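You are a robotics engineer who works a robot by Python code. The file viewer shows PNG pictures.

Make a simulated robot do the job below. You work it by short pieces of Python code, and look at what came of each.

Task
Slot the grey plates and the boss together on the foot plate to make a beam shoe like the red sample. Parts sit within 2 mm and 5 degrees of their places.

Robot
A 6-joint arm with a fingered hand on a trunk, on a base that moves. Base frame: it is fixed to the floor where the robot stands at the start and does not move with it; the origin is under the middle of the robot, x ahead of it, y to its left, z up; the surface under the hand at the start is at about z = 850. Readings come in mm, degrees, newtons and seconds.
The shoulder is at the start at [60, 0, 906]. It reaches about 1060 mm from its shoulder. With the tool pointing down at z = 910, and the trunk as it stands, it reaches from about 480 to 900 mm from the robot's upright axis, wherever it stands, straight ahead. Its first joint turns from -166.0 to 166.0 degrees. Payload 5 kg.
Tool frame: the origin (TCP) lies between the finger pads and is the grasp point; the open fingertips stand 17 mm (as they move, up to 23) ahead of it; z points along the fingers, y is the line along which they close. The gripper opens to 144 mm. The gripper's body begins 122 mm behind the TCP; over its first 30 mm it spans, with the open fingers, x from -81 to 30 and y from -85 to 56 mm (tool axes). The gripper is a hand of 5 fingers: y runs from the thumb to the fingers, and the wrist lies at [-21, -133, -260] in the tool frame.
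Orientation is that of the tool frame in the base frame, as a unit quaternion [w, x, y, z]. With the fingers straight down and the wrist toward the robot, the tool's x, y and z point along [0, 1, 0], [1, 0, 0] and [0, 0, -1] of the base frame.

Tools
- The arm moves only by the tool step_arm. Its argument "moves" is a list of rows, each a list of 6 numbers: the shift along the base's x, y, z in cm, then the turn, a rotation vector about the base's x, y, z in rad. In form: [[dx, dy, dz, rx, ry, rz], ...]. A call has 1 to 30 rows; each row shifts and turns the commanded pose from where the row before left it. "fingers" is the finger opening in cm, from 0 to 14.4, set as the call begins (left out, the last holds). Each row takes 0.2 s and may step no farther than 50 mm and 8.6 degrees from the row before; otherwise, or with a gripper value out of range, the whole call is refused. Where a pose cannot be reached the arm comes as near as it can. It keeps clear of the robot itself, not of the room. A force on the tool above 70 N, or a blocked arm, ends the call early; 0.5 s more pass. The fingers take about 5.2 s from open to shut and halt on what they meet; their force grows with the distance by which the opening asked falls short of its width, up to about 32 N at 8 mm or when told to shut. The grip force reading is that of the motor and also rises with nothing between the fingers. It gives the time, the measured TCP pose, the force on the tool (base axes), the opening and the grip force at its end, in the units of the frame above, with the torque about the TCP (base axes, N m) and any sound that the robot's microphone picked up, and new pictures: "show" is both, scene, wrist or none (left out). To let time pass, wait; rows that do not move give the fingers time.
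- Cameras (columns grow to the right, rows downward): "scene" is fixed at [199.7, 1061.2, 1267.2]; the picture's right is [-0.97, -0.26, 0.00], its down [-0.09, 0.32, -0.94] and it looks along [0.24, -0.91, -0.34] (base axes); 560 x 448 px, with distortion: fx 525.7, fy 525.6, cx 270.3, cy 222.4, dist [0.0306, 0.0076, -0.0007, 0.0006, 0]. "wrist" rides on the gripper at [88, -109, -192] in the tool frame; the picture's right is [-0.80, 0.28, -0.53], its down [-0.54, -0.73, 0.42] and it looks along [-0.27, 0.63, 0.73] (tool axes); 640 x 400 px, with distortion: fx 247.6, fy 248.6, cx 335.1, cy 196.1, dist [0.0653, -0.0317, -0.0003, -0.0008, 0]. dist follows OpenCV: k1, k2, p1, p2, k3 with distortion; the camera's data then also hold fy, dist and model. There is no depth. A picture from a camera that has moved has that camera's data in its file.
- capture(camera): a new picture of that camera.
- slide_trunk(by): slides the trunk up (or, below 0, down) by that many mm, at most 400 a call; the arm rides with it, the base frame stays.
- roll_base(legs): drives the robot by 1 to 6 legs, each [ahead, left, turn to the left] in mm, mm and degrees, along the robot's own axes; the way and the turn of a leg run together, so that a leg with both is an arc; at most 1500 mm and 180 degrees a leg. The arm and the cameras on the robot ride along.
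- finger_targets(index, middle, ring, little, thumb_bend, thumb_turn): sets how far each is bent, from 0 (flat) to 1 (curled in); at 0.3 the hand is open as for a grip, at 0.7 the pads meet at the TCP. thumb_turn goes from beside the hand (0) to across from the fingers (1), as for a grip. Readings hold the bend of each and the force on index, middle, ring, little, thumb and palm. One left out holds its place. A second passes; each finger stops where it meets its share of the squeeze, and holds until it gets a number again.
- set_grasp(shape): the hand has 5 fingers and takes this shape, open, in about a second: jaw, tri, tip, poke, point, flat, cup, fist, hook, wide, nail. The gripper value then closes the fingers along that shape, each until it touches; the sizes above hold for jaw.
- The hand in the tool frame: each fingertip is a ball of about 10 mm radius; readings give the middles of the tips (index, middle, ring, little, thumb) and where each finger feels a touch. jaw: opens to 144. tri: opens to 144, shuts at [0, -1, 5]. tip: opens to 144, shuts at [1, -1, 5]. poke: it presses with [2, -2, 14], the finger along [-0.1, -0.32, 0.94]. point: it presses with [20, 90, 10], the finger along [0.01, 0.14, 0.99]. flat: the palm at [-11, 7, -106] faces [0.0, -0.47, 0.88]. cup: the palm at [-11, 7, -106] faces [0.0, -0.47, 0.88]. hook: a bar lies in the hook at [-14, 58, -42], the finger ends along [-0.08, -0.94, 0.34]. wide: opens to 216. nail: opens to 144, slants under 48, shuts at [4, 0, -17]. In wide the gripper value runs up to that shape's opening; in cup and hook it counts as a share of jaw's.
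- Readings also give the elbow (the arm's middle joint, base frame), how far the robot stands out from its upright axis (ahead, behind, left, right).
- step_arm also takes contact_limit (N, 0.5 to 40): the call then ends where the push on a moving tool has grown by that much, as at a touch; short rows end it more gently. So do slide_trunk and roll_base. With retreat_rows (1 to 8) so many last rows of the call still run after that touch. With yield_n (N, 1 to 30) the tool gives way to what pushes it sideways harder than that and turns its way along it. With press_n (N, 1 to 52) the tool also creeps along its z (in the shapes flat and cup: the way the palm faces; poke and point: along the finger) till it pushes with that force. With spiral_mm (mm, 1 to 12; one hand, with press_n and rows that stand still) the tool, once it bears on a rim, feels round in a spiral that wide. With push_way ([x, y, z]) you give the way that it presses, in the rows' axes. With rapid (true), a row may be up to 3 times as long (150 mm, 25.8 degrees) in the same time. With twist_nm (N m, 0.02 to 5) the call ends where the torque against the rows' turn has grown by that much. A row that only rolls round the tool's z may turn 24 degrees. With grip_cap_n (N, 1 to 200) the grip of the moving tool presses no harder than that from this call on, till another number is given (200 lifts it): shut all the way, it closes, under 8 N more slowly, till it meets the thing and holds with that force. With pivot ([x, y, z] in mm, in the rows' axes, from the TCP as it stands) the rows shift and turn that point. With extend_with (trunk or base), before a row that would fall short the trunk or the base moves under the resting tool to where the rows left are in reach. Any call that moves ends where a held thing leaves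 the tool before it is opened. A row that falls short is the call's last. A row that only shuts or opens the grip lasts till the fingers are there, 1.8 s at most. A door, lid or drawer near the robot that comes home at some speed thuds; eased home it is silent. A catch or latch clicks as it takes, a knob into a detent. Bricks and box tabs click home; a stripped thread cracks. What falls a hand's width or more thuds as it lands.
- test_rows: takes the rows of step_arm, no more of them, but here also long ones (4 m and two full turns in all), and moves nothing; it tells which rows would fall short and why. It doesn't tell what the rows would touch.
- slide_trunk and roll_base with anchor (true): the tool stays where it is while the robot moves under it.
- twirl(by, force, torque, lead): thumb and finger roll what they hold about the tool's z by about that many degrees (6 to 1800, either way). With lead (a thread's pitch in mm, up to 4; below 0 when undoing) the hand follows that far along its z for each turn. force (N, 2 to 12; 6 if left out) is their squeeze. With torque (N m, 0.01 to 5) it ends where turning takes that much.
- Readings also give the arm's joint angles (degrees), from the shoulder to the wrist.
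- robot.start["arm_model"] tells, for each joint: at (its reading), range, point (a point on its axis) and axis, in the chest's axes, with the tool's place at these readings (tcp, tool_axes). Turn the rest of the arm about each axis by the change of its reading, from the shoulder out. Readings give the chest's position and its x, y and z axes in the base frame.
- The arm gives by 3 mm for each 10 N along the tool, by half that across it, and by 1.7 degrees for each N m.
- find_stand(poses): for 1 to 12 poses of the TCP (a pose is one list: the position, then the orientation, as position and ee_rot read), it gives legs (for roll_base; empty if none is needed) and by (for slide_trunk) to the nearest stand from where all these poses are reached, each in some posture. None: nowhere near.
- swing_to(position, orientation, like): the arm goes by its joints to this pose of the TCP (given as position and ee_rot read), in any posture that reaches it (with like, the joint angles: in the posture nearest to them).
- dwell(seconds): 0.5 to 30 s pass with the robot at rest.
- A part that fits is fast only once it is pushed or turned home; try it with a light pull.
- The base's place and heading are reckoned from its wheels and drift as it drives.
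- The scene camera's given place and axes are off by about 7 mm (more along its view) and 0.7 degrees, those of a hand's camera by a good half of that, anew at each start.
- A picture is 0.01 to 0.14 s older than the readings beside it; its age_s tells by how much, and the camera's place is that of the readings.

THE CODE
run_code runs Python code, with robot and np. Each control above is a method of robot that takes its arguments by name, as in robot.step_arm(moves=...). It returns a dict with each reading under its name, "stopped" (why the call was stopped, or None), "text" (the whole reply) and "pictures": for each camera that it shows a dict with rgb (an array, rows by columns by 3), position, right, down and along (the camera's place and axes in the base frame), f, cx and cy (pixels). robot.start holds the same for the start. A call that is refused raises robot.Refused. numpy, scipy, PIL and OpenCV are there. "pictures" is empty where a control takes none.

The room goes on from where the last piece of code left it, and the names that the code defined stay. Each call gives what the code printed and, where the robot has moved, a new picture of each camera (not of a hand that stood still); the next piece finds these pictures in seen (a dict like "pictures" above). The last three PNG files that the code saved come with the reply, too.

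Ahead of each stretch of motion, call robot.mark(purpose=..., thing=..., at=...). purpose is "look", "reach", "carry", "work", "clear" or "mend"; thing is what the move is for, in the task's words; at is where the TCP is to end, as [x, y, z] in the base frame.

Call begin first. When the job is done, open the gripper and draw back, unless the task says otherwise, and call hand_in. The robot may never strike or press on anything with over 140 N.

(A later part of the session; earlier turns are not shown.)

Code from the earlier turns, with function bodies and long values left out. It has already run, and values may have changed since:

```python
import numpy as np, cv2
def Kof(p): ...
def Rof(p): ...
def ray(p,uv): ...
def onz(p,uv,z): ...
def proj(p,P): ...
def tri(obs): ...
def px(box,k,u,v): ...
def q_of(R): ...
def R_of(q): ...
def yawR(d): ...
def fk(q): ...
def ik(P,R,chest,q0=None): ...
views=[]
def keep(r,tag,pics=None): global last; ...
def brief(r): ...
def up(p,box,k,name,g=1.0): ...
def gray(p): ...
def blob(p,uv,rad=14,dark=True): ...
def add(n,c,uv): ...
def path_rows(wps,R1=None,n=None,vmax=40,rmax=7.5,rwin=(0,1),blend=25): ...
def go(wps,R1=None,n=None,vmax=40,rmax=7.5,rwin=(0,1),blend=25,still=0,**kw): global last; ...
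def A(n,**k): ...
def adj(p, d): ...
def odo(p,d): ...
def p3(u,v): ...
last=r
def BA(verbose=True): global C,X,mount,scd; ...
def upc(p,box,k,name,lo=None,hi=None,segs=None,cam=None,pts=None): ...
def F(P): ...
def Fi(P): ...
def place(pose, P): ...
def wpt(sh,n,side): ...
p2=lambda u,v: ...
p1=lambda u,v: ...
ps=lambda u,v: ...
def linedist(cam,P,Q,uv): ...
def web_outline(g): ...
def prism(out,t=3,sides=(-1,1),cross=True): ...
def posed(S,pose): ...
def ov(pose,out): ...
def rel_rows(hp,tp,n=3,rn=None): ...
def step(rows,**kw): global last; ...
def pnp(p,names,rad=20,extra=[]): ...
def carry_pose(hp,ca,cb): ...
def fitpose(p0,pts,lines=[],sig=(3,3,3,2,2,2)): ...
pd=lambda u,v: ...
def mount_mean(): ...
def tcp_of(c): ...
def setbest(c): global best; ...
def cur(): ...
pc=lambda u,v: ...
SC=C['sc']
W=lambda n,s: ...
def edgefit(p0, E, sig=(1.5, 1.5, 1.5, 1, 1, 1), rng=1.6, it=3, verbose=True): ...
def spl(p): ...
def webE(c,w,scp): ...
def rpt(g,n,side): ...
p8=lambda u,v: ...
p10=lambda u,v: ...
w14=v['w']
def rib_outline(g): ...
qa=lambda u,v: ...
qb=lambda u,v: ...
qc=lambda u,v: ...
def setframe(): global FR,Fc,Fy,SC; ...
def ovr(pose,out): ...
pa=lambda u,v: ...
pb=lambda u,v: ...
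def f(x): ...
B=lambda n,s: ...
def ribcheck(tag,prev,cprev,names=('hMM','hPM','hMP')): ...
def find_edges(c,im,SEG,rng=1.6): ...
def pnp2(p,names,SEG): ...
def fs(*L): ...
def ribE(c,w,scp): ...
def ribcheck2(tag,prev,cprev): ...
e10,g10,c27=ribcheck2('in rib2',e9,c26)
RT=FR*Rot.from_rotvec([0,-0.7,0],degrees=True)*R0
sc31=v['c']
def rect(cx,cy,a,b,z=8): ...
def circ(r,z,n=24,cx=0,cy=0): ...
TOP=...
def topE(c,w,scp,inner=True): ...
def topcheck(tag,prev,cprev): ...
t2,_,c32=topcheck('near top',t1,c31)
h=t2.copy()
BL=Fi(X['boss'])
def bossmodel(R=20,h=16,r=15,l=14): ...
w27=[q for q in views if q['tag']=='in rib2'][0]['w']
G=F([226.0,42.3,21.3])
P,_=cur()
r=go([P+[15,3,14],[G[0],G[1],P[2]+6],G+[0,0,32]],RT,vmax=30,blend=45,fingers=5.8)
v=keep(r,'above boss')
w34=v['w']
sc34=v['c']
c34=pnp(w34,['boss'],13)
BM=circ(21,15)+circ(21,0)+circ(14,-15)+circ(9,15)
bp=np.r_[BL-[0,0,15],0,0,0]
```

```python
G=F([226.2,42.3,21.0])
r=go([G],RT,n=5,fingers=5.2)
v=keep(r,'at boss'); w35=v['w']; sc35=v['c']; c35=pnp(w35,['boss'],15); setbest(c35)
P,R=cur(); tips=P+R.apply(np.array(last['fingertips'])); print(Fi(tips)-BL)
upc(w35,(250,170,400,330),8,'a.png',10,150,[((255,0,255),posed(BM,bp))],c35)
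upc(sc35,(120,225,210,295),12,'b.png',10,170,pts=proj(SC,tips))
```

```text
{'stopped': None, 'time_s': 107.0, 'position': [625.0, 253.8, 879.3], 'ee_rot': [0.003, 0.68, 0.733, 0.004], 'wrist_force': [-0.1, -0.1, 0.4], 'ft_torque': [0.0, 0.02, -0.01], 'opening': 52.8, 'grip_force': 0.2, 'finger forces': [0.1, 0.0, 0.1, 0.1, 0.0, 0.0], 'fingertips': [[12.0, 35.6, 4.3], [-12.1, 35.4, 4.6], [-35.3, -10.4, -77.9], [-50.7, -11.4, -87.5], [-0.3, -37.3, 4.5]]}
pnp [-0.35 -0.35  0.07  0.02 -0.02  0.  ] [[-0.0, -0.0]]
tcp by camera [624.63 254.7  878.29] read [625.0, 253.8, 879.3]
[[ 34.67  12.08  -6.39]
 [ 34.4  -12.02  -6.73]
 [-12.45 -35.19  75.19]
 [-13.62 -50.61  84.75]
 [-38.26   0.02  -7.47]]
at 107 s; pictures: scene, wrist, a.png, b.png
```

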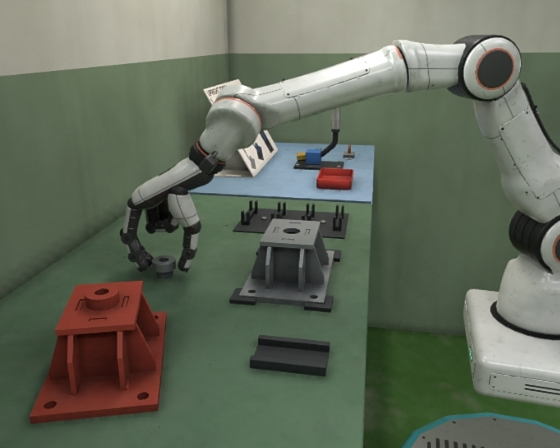

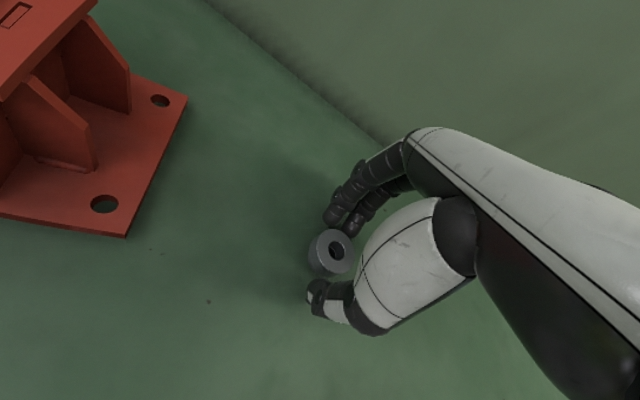

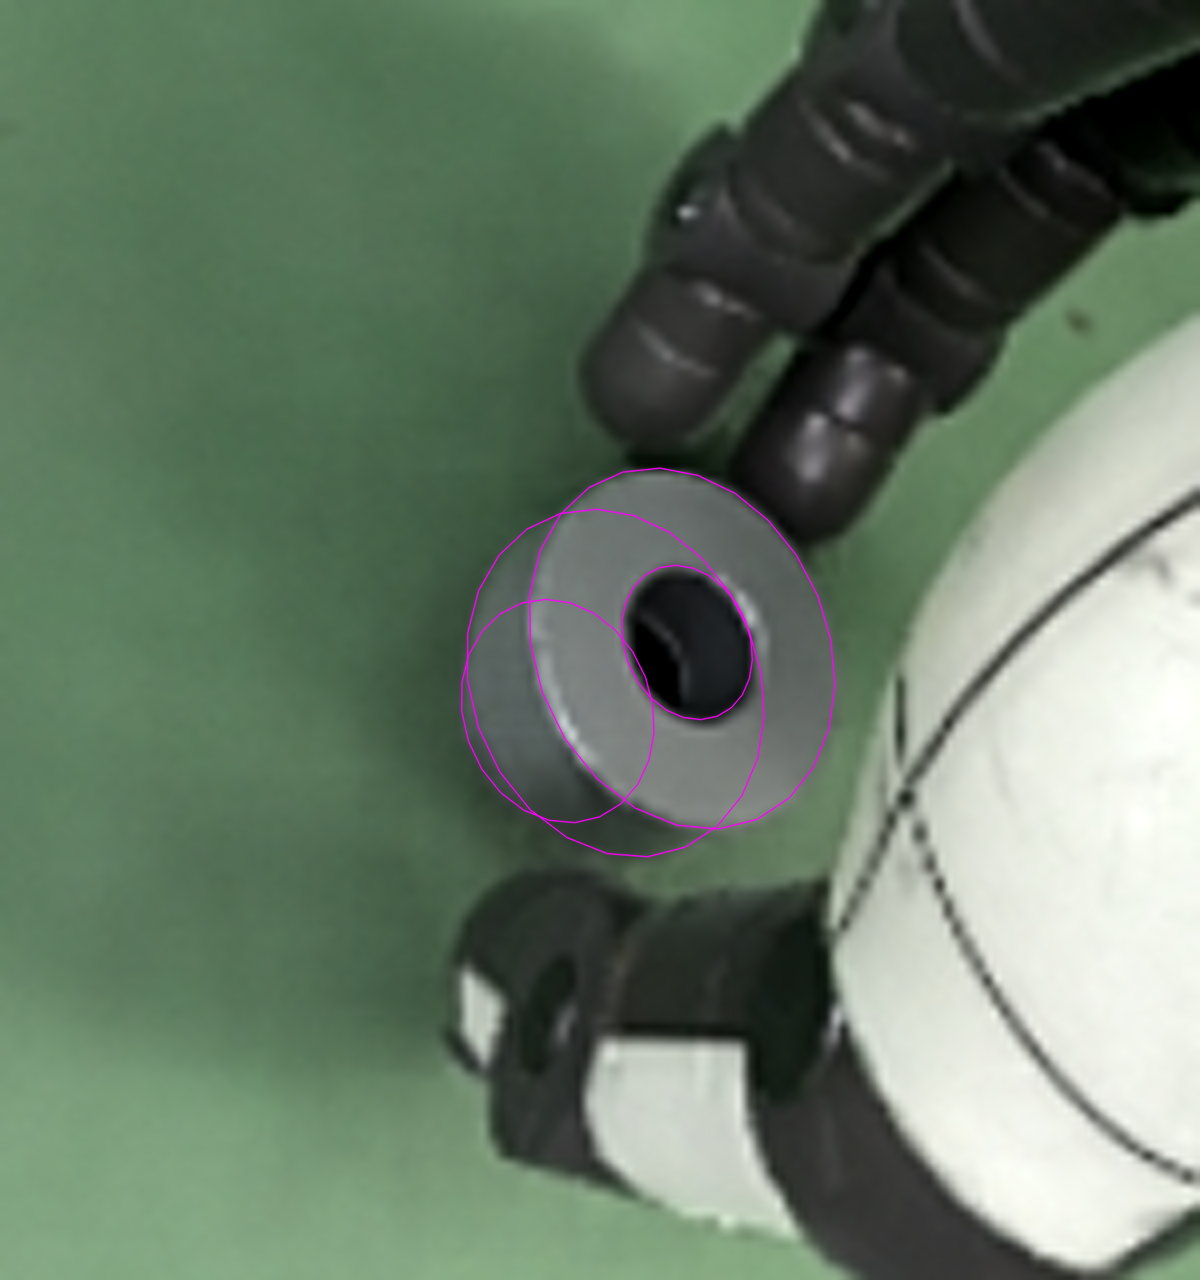

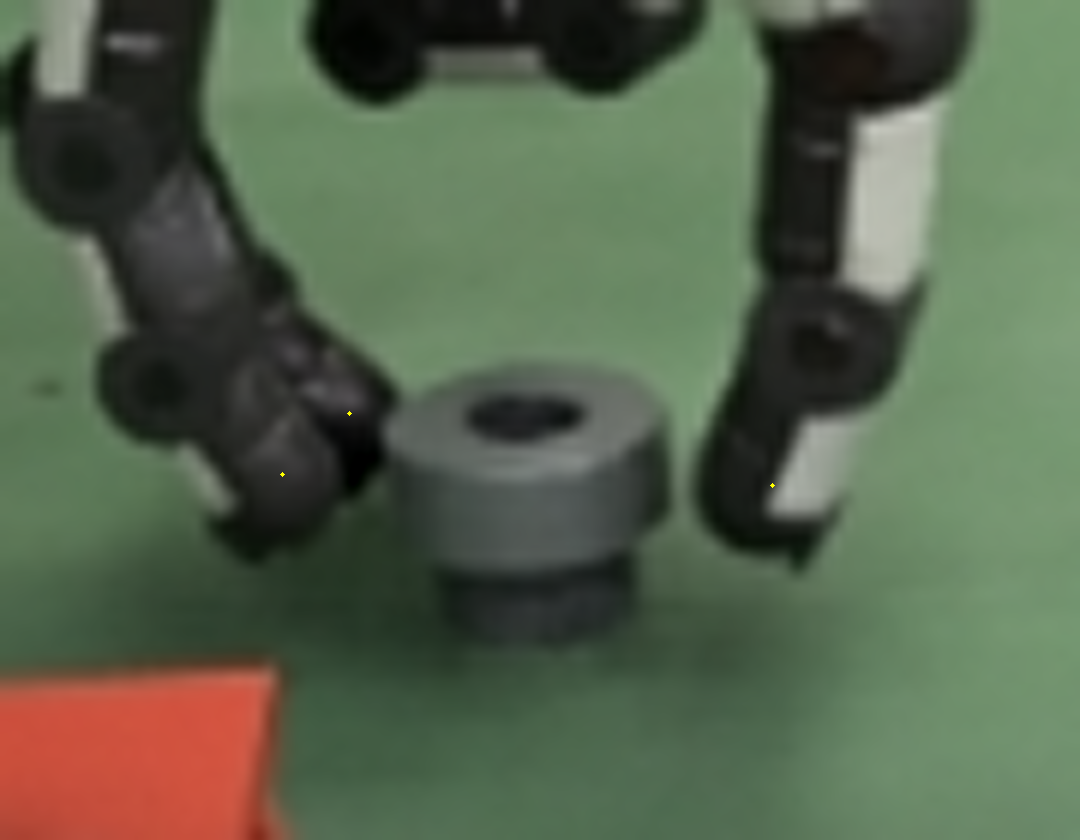

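```python
r=step([[0,0,.28,0,0,0]]+[[0]*6]*6,fingers=2.4,grip_cap_n=20); print(r['touch'])
v=keep(r,'grip boss'); w36=v['w']; sc36=v['c']
upc(w36,(250,170,400,330),8,'a.png',10,150)
upc(sc36,(120,225,210,295),12,'b.png',10,170,[((255,0,255),posed(BM,bp))],SC)
```

```text
{'stopped': None, 'time_s': 108.6, 'position': [624.8, 256.1, 881.6], 'ee_rot': [0.004, 0.68, 0.733, 0.005], 'wrist_force': [-1.1, 0.3, -0.5], 'ft_torque': [0.04, 0.02, -0.03], 'opening': 37.9, 'grip_force': 20.0, 'finger forces': [6.6, 8.2, 0.1, 0.0, 15.4, 0.0], 'fingertips': [[13.0, 26.3, 4.4], [-13.0, 27.1, 4.5], [-34.5, -8.7, -89.7], [-52.2, -9.0, -97.7], [1.0, -26.9, 3.4]]}
mean force [-0.13, -0.16, -0.21]
[[7.6, 19.9, 5.5], [-9.6, 20.2, 4.7], None, None, [0.5, -18.0, 3.3]]
at 109 s; pictures: scene, wrist, a.png, b.png
```

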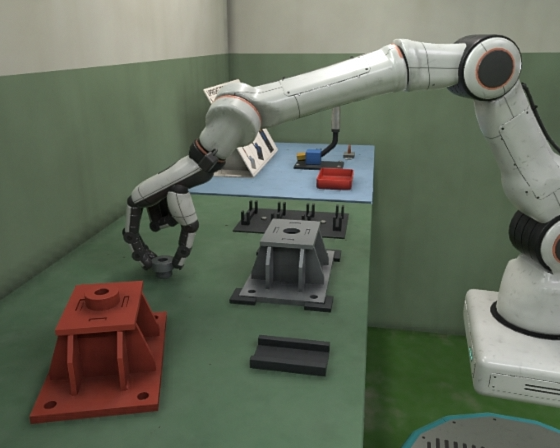

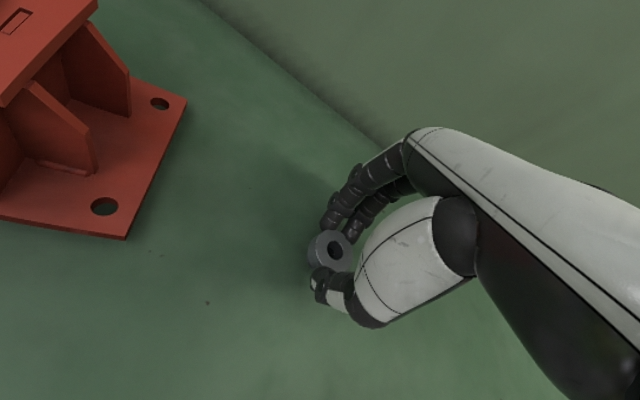

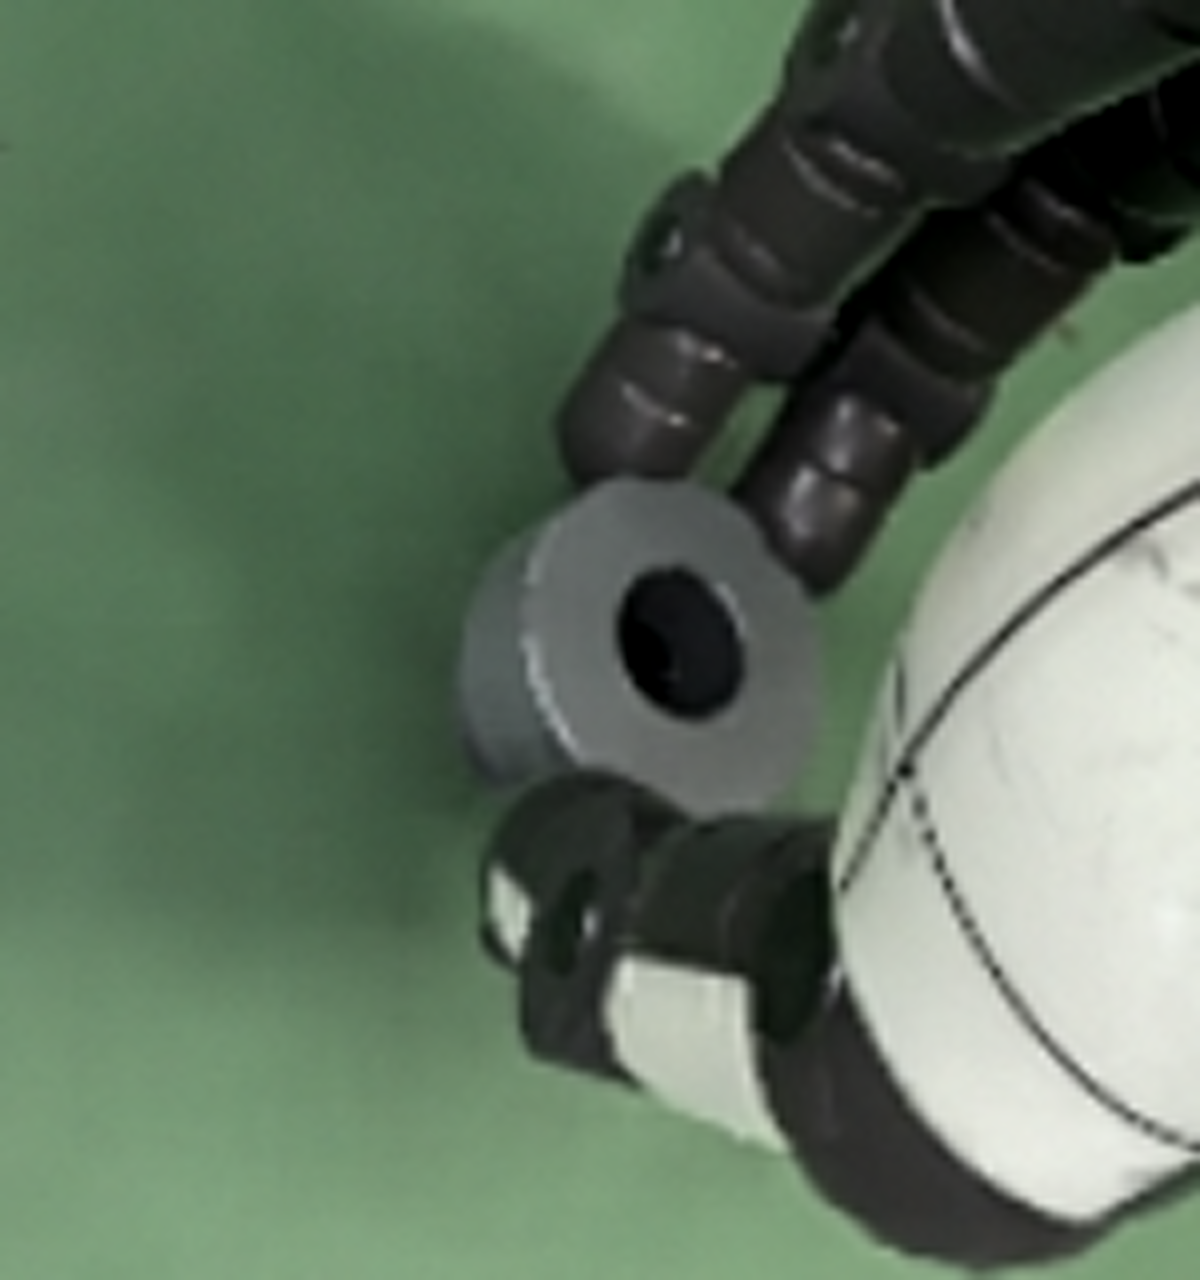

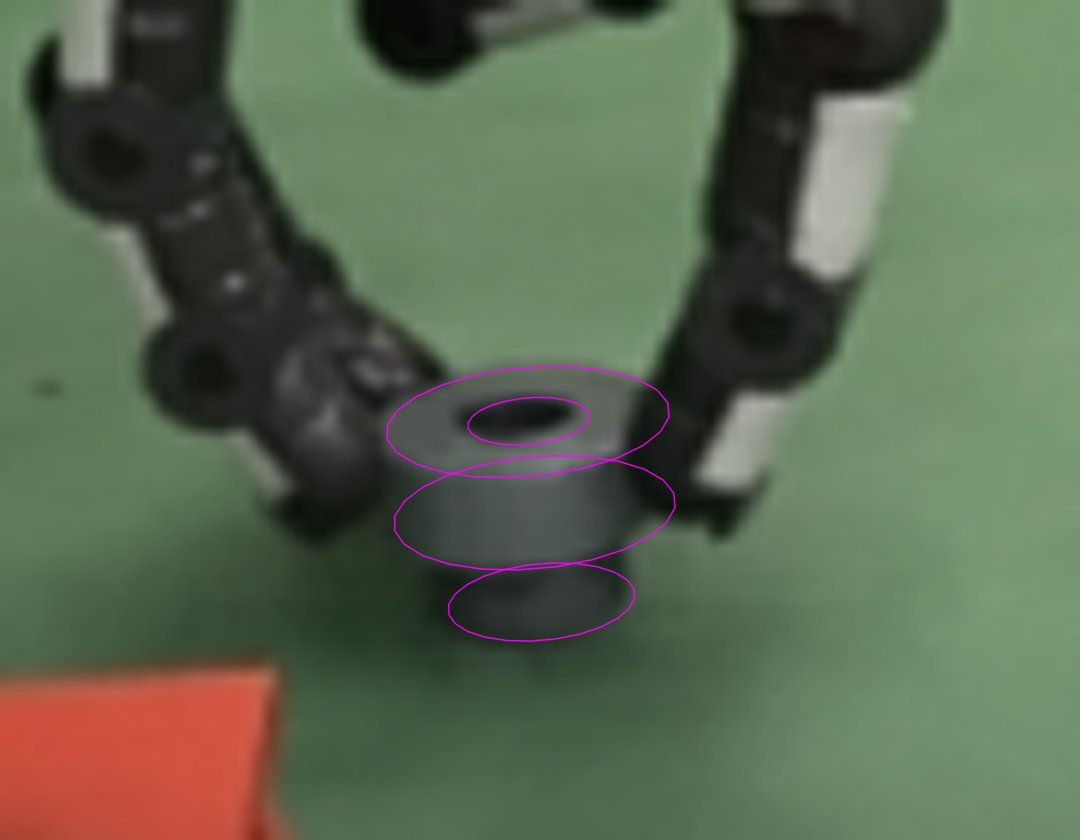

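```python
P,_=cur(); L=Fi(P)
robot.mark(purpose='carry',thing='boss into the hole of the top plate',at=F([-2.2,0.3,93.5]).tolist())
r=go([F([L[0],L[1],140]),F([-2.2,0.3,140]),F([-2.2,0.3,117])],RT,vmax=26,blend=55,still=2)
v=keep(r,'hover boss'); w37=v['w']; sc37=v['c']; c37=pnp(w37,['hPP','hMP','hMM'],12); setbest(c37)
def bossE(c,w,scp):
    spl(w);spl(scp)
    return [(c,w,a,b,0,1,.3) for a,b in circ(9.1,15,12)+circ(21.1,15,24)[:9]+circ(21.1,15,24)[15:]+circ(21.1,0,24)[5:10]]+[(SC,scp,a,b,0,1,.35) for a,b in circ(9.1,15,12)+circ(21.1,15,16)[1:6]+circ(21.1,15,16)[11:14]+circ(21.1,0,16)[2:7]]
P,_=cur(); g=np.r_[Fi(P)+[2.2,0,-15.5],0,0,0]; print(g)
e,M=edgefit(g,bossE(c37,w37,sc37),sig=(3,3,3,3,3,.1),rng=2.2); b1p,M=edgefit(e,bossE(c37,w37,sc37),sig=(2,2,2,2,2,.1),rng=1.2)
_=edgefit(bp,bossE(c35,w35,sc35),sig=(2,2,2,2,2,.1),rng=1.2)
TP=np.array([0,0.2,70,0,0,0.])
upc(w37,(240,170,400,330),8,'a.png',10,150,[((255,0,255),posed(BM,b1p)),((0,255,255),posed(TOP,TP))],c37,pts=[m[2] for m in M if m[0] is c37])
upc(sc37,(245,180,335,260),13,'b.png',10,170,[((255,0,255),posed(BM,b1p)),((0,255,255),posed(TOP,TP))],SC,pts=[m[2] for m in M if m[0] is SC])
```

```text
{'stopped': None, 'time_s': 112.9, 'position': [401.6, 193.1, 978.7], 'ee_rot': [0.003, 0.677, 0.736, 0.004], 'wrist_force': [-0.3, -0.1, -2.4], 'ft_torque': [0.02, 0.03, 0.01], 'opening': 35.1, 'grip_force': 19.6, 'finger forces': [7.2, 8.9, 0.1, 0.0, 15.6, 0.0], 'fingertips': [[12.0, 25.5, 5.2], [-13.0, 27.1, 4.5], [-36.2, -7.0, -93.3], [-52.9, -8.4, -99.8], [-0.5, -27.1, 3.6]]}
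pnp [ 0.41 -0.09 -0.63 -0.02  0.04  0.04] [[0.0, -0.0], [-0.0, 0.0], [-0.0, 0.0]]
tcp by camera [400.58 191.92 978.79] read [401.6, 193.1, 978.7]
[  0.03  -2.67 103.49   0.     0.     0.  ]
edgefit [ -0.45  -4.18 102.82  -1.45   0.54  -0.  ] sd [0.26 0.16 0.22 0.53 0.79 0.1 ] 54 rms 1.63
edgefit [ -0.48  -4.15 102.93  -1.56   0.67  -0.  ] sd [0.24 0.15 0.2  0.48 0.73 0.1 ] 58 rms 1.32
edgefit [227.05  41.58   5.93  -0.83  -0.13   0.  ] sd [0.22 0.17 0.21 0.48 0.65 0.1 ] 59 rms 0.92
at 113 s; pictures: scene, wrist, a.png, b.png
```

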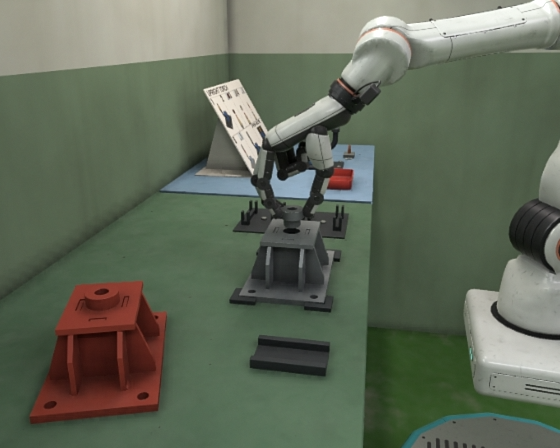

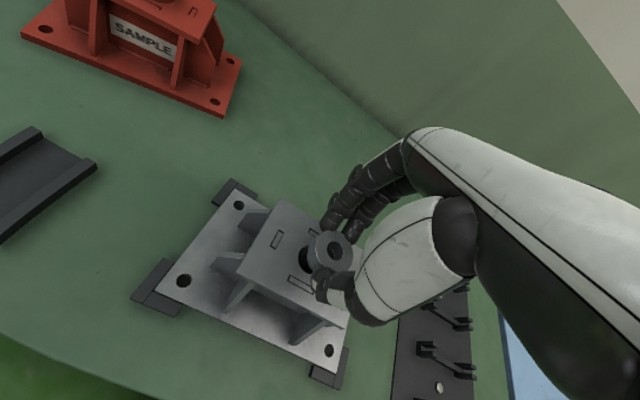

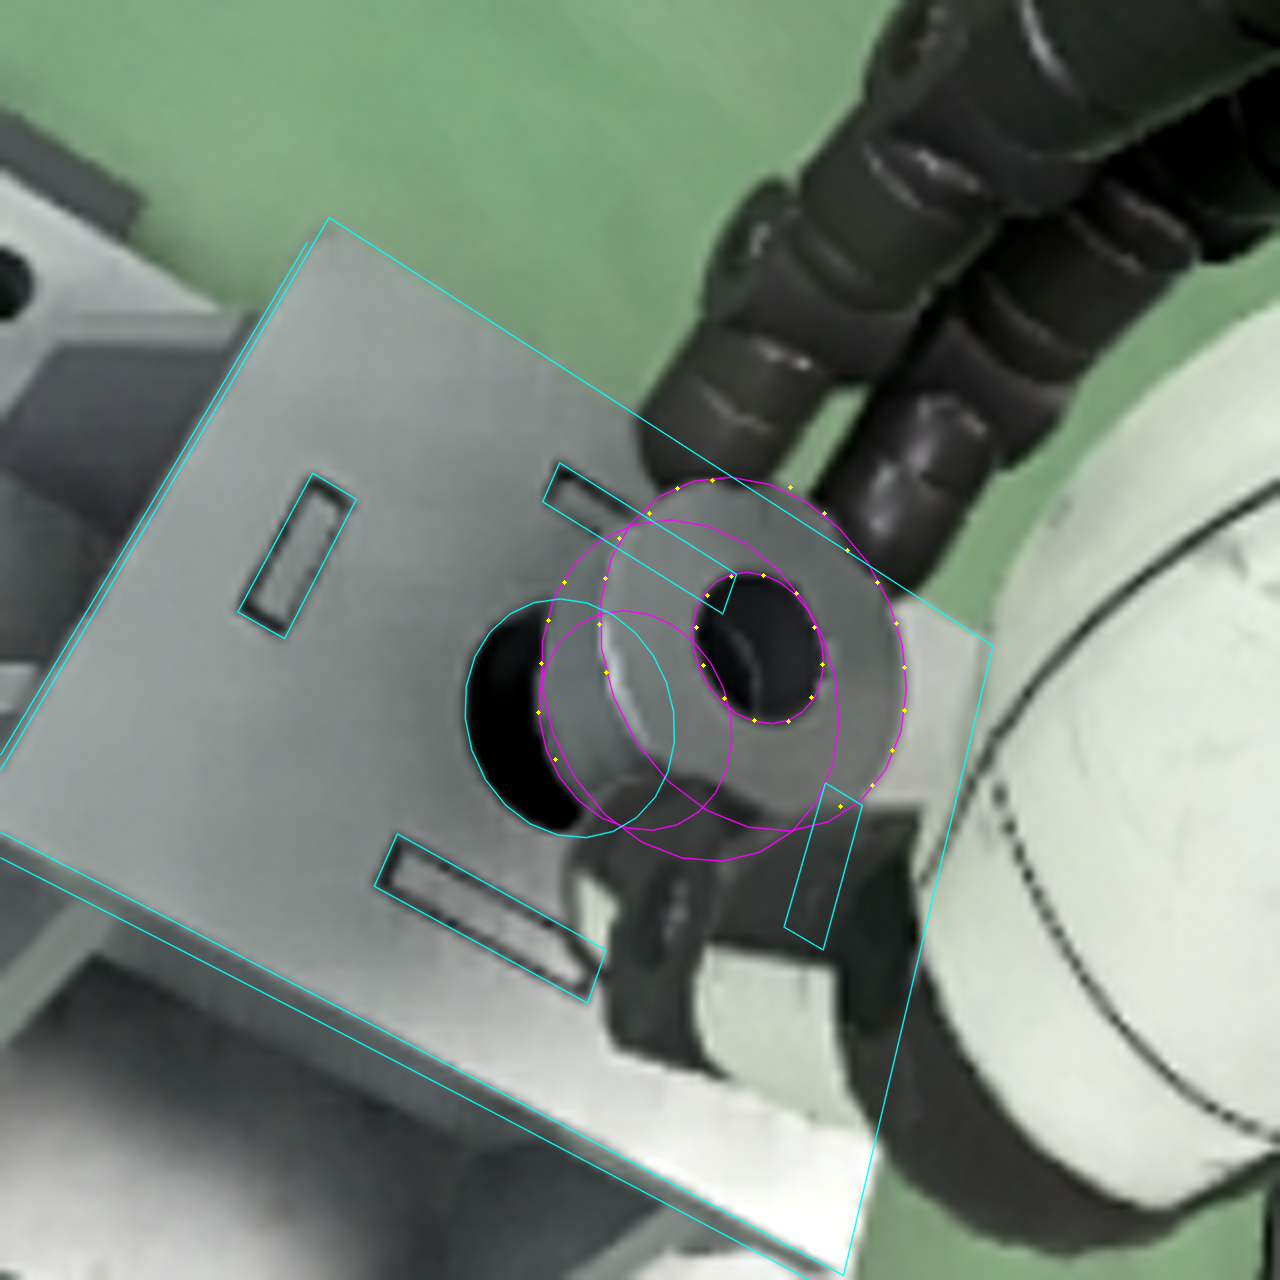

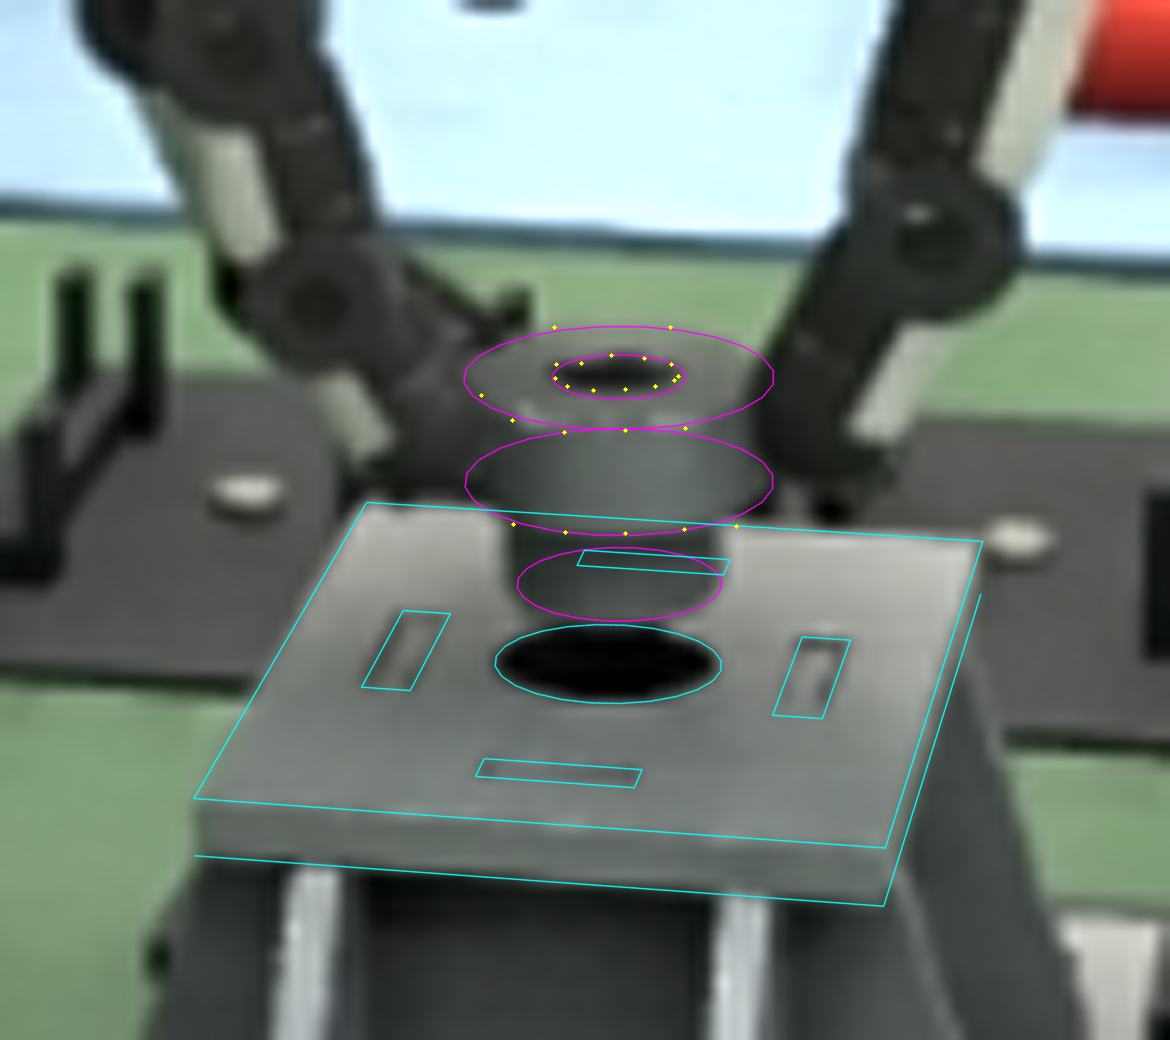

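```python
def bosscheck(tag,prev,cprev):
    v=keep(last,tag); w=v['w']; scp=v['c']; c=pnp(w,['hPP','hMP','hMM'],12); setbest(c)
    g=carry_pose(prev,cprev,c); print('rigid',g); e,M=edgefit(g,bossE(c,w,scp),sig=(2,2,2,2,2,.1),rng=1.8,verbose=False); e,M=edgefit(e,bossE(c,w,scp),sig=(2,2,2,2,2,.1),rng=1.2)
    upc(w,(240,170,400,330),8,'a.png',10,150,[((255,0,255),posed(BM,e))],c)
    upc(scp,(245,180,335,260),13,'b.png',10,170)
    return e,g,c
h=np.array([-0.25,-3.75,102.9,0,0,0])
r=step(rel_rows(h,np.array([0,0.2,96.3,0,0,0]),3,3),contact_limit=4)
b2p,g,c38=bosscheck('near boss',b1p,c37)
```

```text
shift [-0.06  3.96 -6.6 ] turn [0. 0. 0.]
{'stopped': None, 'time_s': 113.9, 'position': [400.4, 195.6, 971.4], 'ee_rot': [0.003, 0.677, 0.736, 0.005], 'wrist_force': [-0.6, 1.0, -2.4], 'ft_torque': [-0.02, 0.0, 0.02], 'opening': 35.1, 'grip_force': 19.7, 'finger forces': [7.2, 8.9, 0.0, 0.1, 15.6, 0.0], 'fingertips': [[12.0, 25.5, 5.2], [-13.0, 27.1, 4.5], [-36.2, -7.0, -93.3], [-52.9, -8.4, -99.8], [-0.5, -27.1, 3.6]]}
pnp [ 0.47 -0.49  0.08  0.09  0.02  0.05] [[0.0, -0.1], [0.0, 0.1], [-0.0, -0.0]]
tcp by camera [400.62 196.25 971.55] read [400.4, 195.6, 971.4]
rigid [-0.12  0.16 95.67 -1.61  0.69 -0.01]
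edgefit [-0.2   0.11 95.74 -1.69  0.88 -0.01] sd [0.23 0.15 0.19 0.46 0.7  0.1 ] 59 rms 1.33
at 114 s; pictures: scene, wrist, a.png, b.png
```

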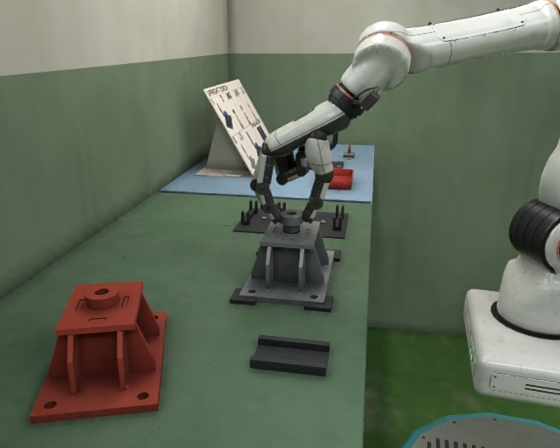

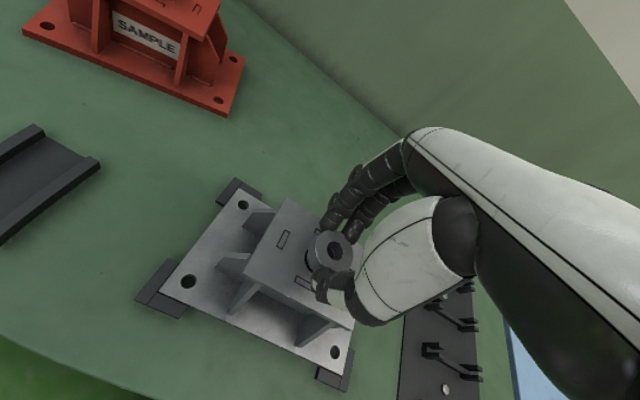

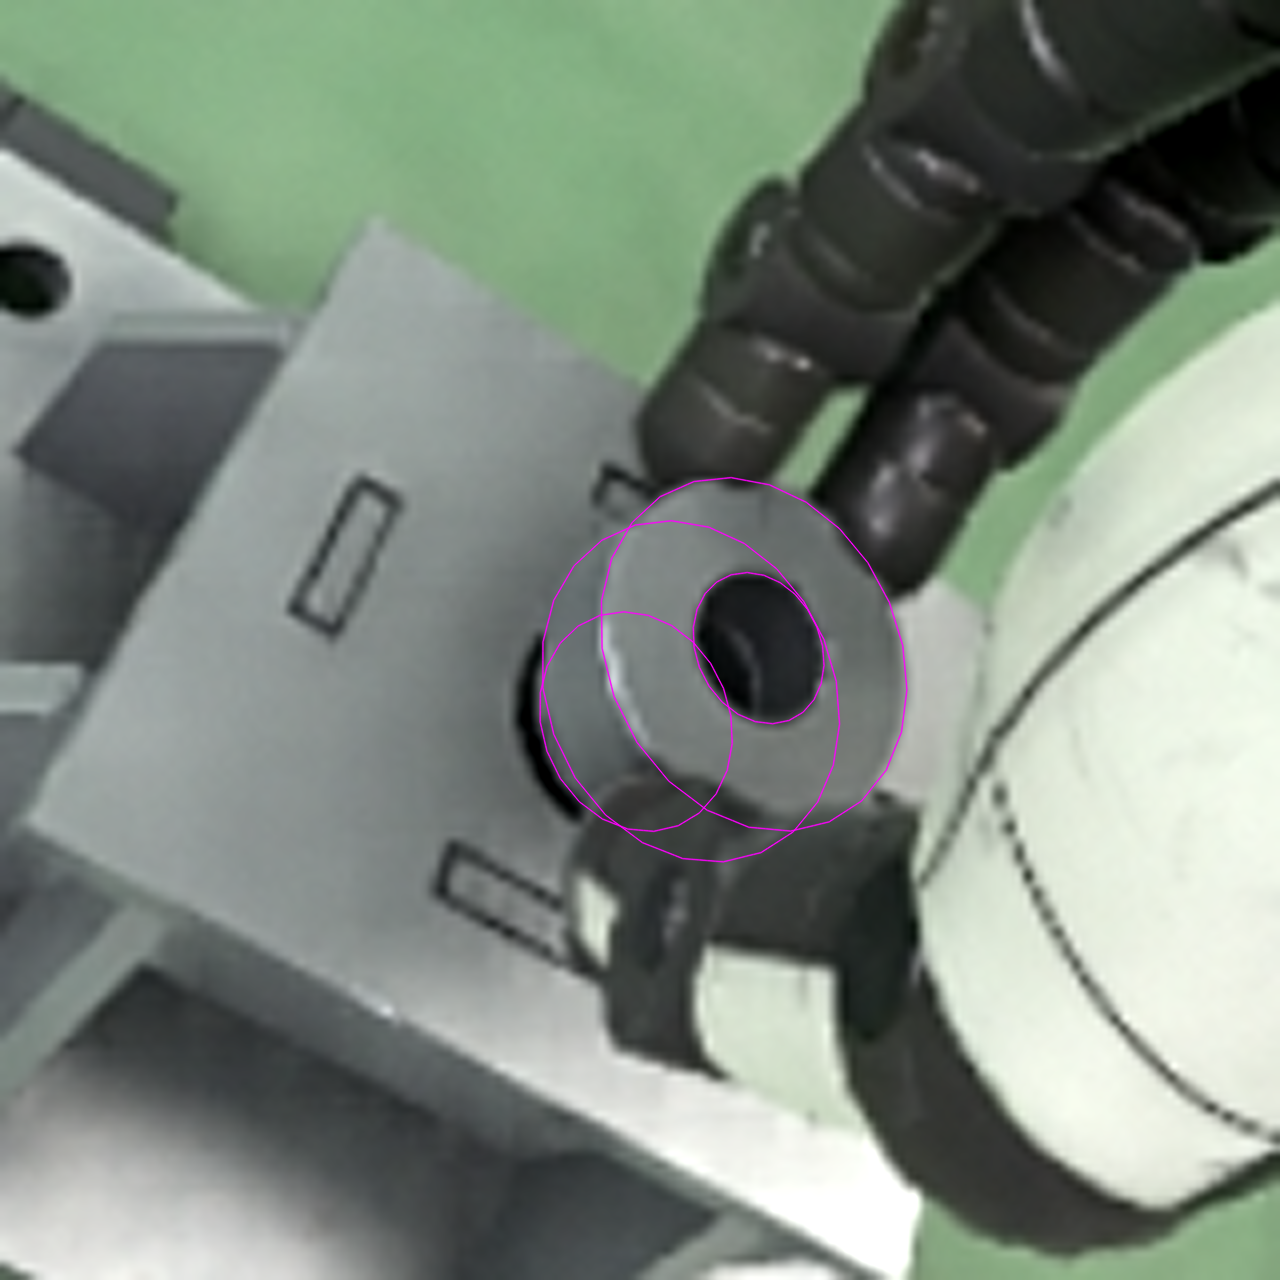

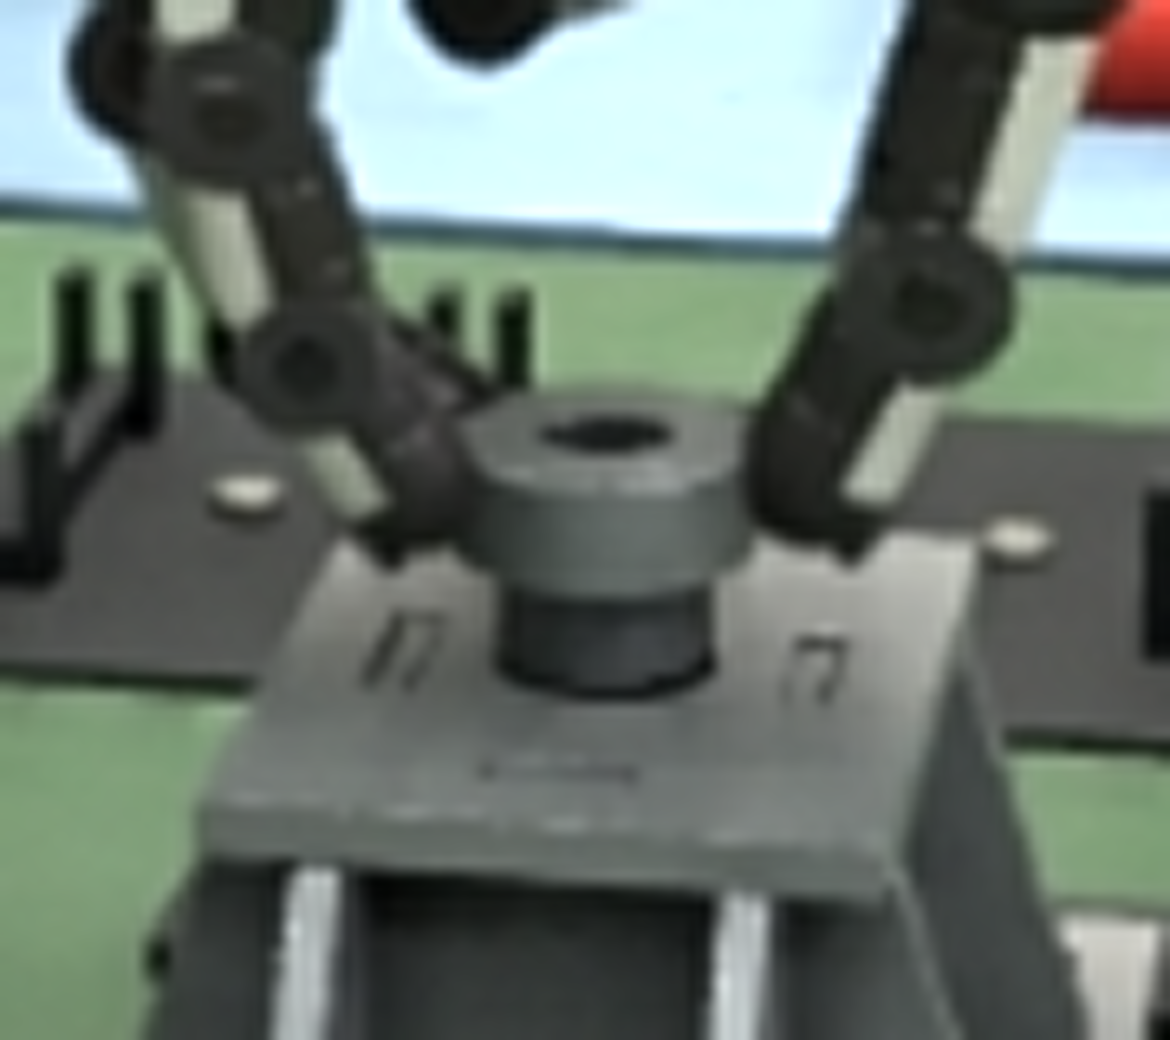

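```python
P,_=cur()
robot.mark(purpose='work',thing='boss: press into the hole of the top plate',at=[P[0],P[1],P[2]-17.7])
r=step([[0,0,-.2,0,0,0]]*9+[[0,0,-.15,0,0,0]]*2+[[0]*6]*2,contact_limit=11); print(r['touch'])
b3p,g,c39=bosscheck('in boss',b2p,c38)
```

```text
{'stopped': "stopped in row 6: the force on the tool changed by as much as was asked; the commanded pose now lies on the row's line, as far along as the tool got", 'time_s': 115.7, 'position': [401.1, 196.0, 968.7], 'ee_rot': [0.005, 0.677, 0.736, 0.008], 'wrist_force': [-0.5, 0.7, -0.3], 'ft_torque': [0.03, -0.03, 0.04], 'opening': 35.1, 'grip_force': 20.4, 'finger forces': [7.4, 9.5, 0.0, 0.1, 16.1, 0.1], 'fingertips': [[12.0, 25.5, 5.2], [-13.0, 27.1, 4.5], [-36.2, -7.0, -93.3], [-52.9, -8.4, -99.8], [-0.5, -27.1, 3.6]]}
[[8.1, 19.2, 5.3], [-9.2, 21.0, 4.8], None, None, [0.4, -17.5, 4.1]]
pnp [ 0.31 -0.24 -0.36  0.02  0.03  0.05] [[0.1, -0.0], [-0.0, 0.0], [-0.0, 0.0]]
tcp by camera [401.53 196.21 968.44] read [401.1, 196.0, 968.7]
rigid [ 0.83  0.07 92.61 -1.45  0.48  0.03]
edgefit [ 0.74  0.07 93.   -0.56  0.21  0.03] sd [0.22 0.16 0.19 0.48 0.65 0.1 ] 58 rms 1.13
at 116 s; pictures: scene, wrist, a.png, b.png
```

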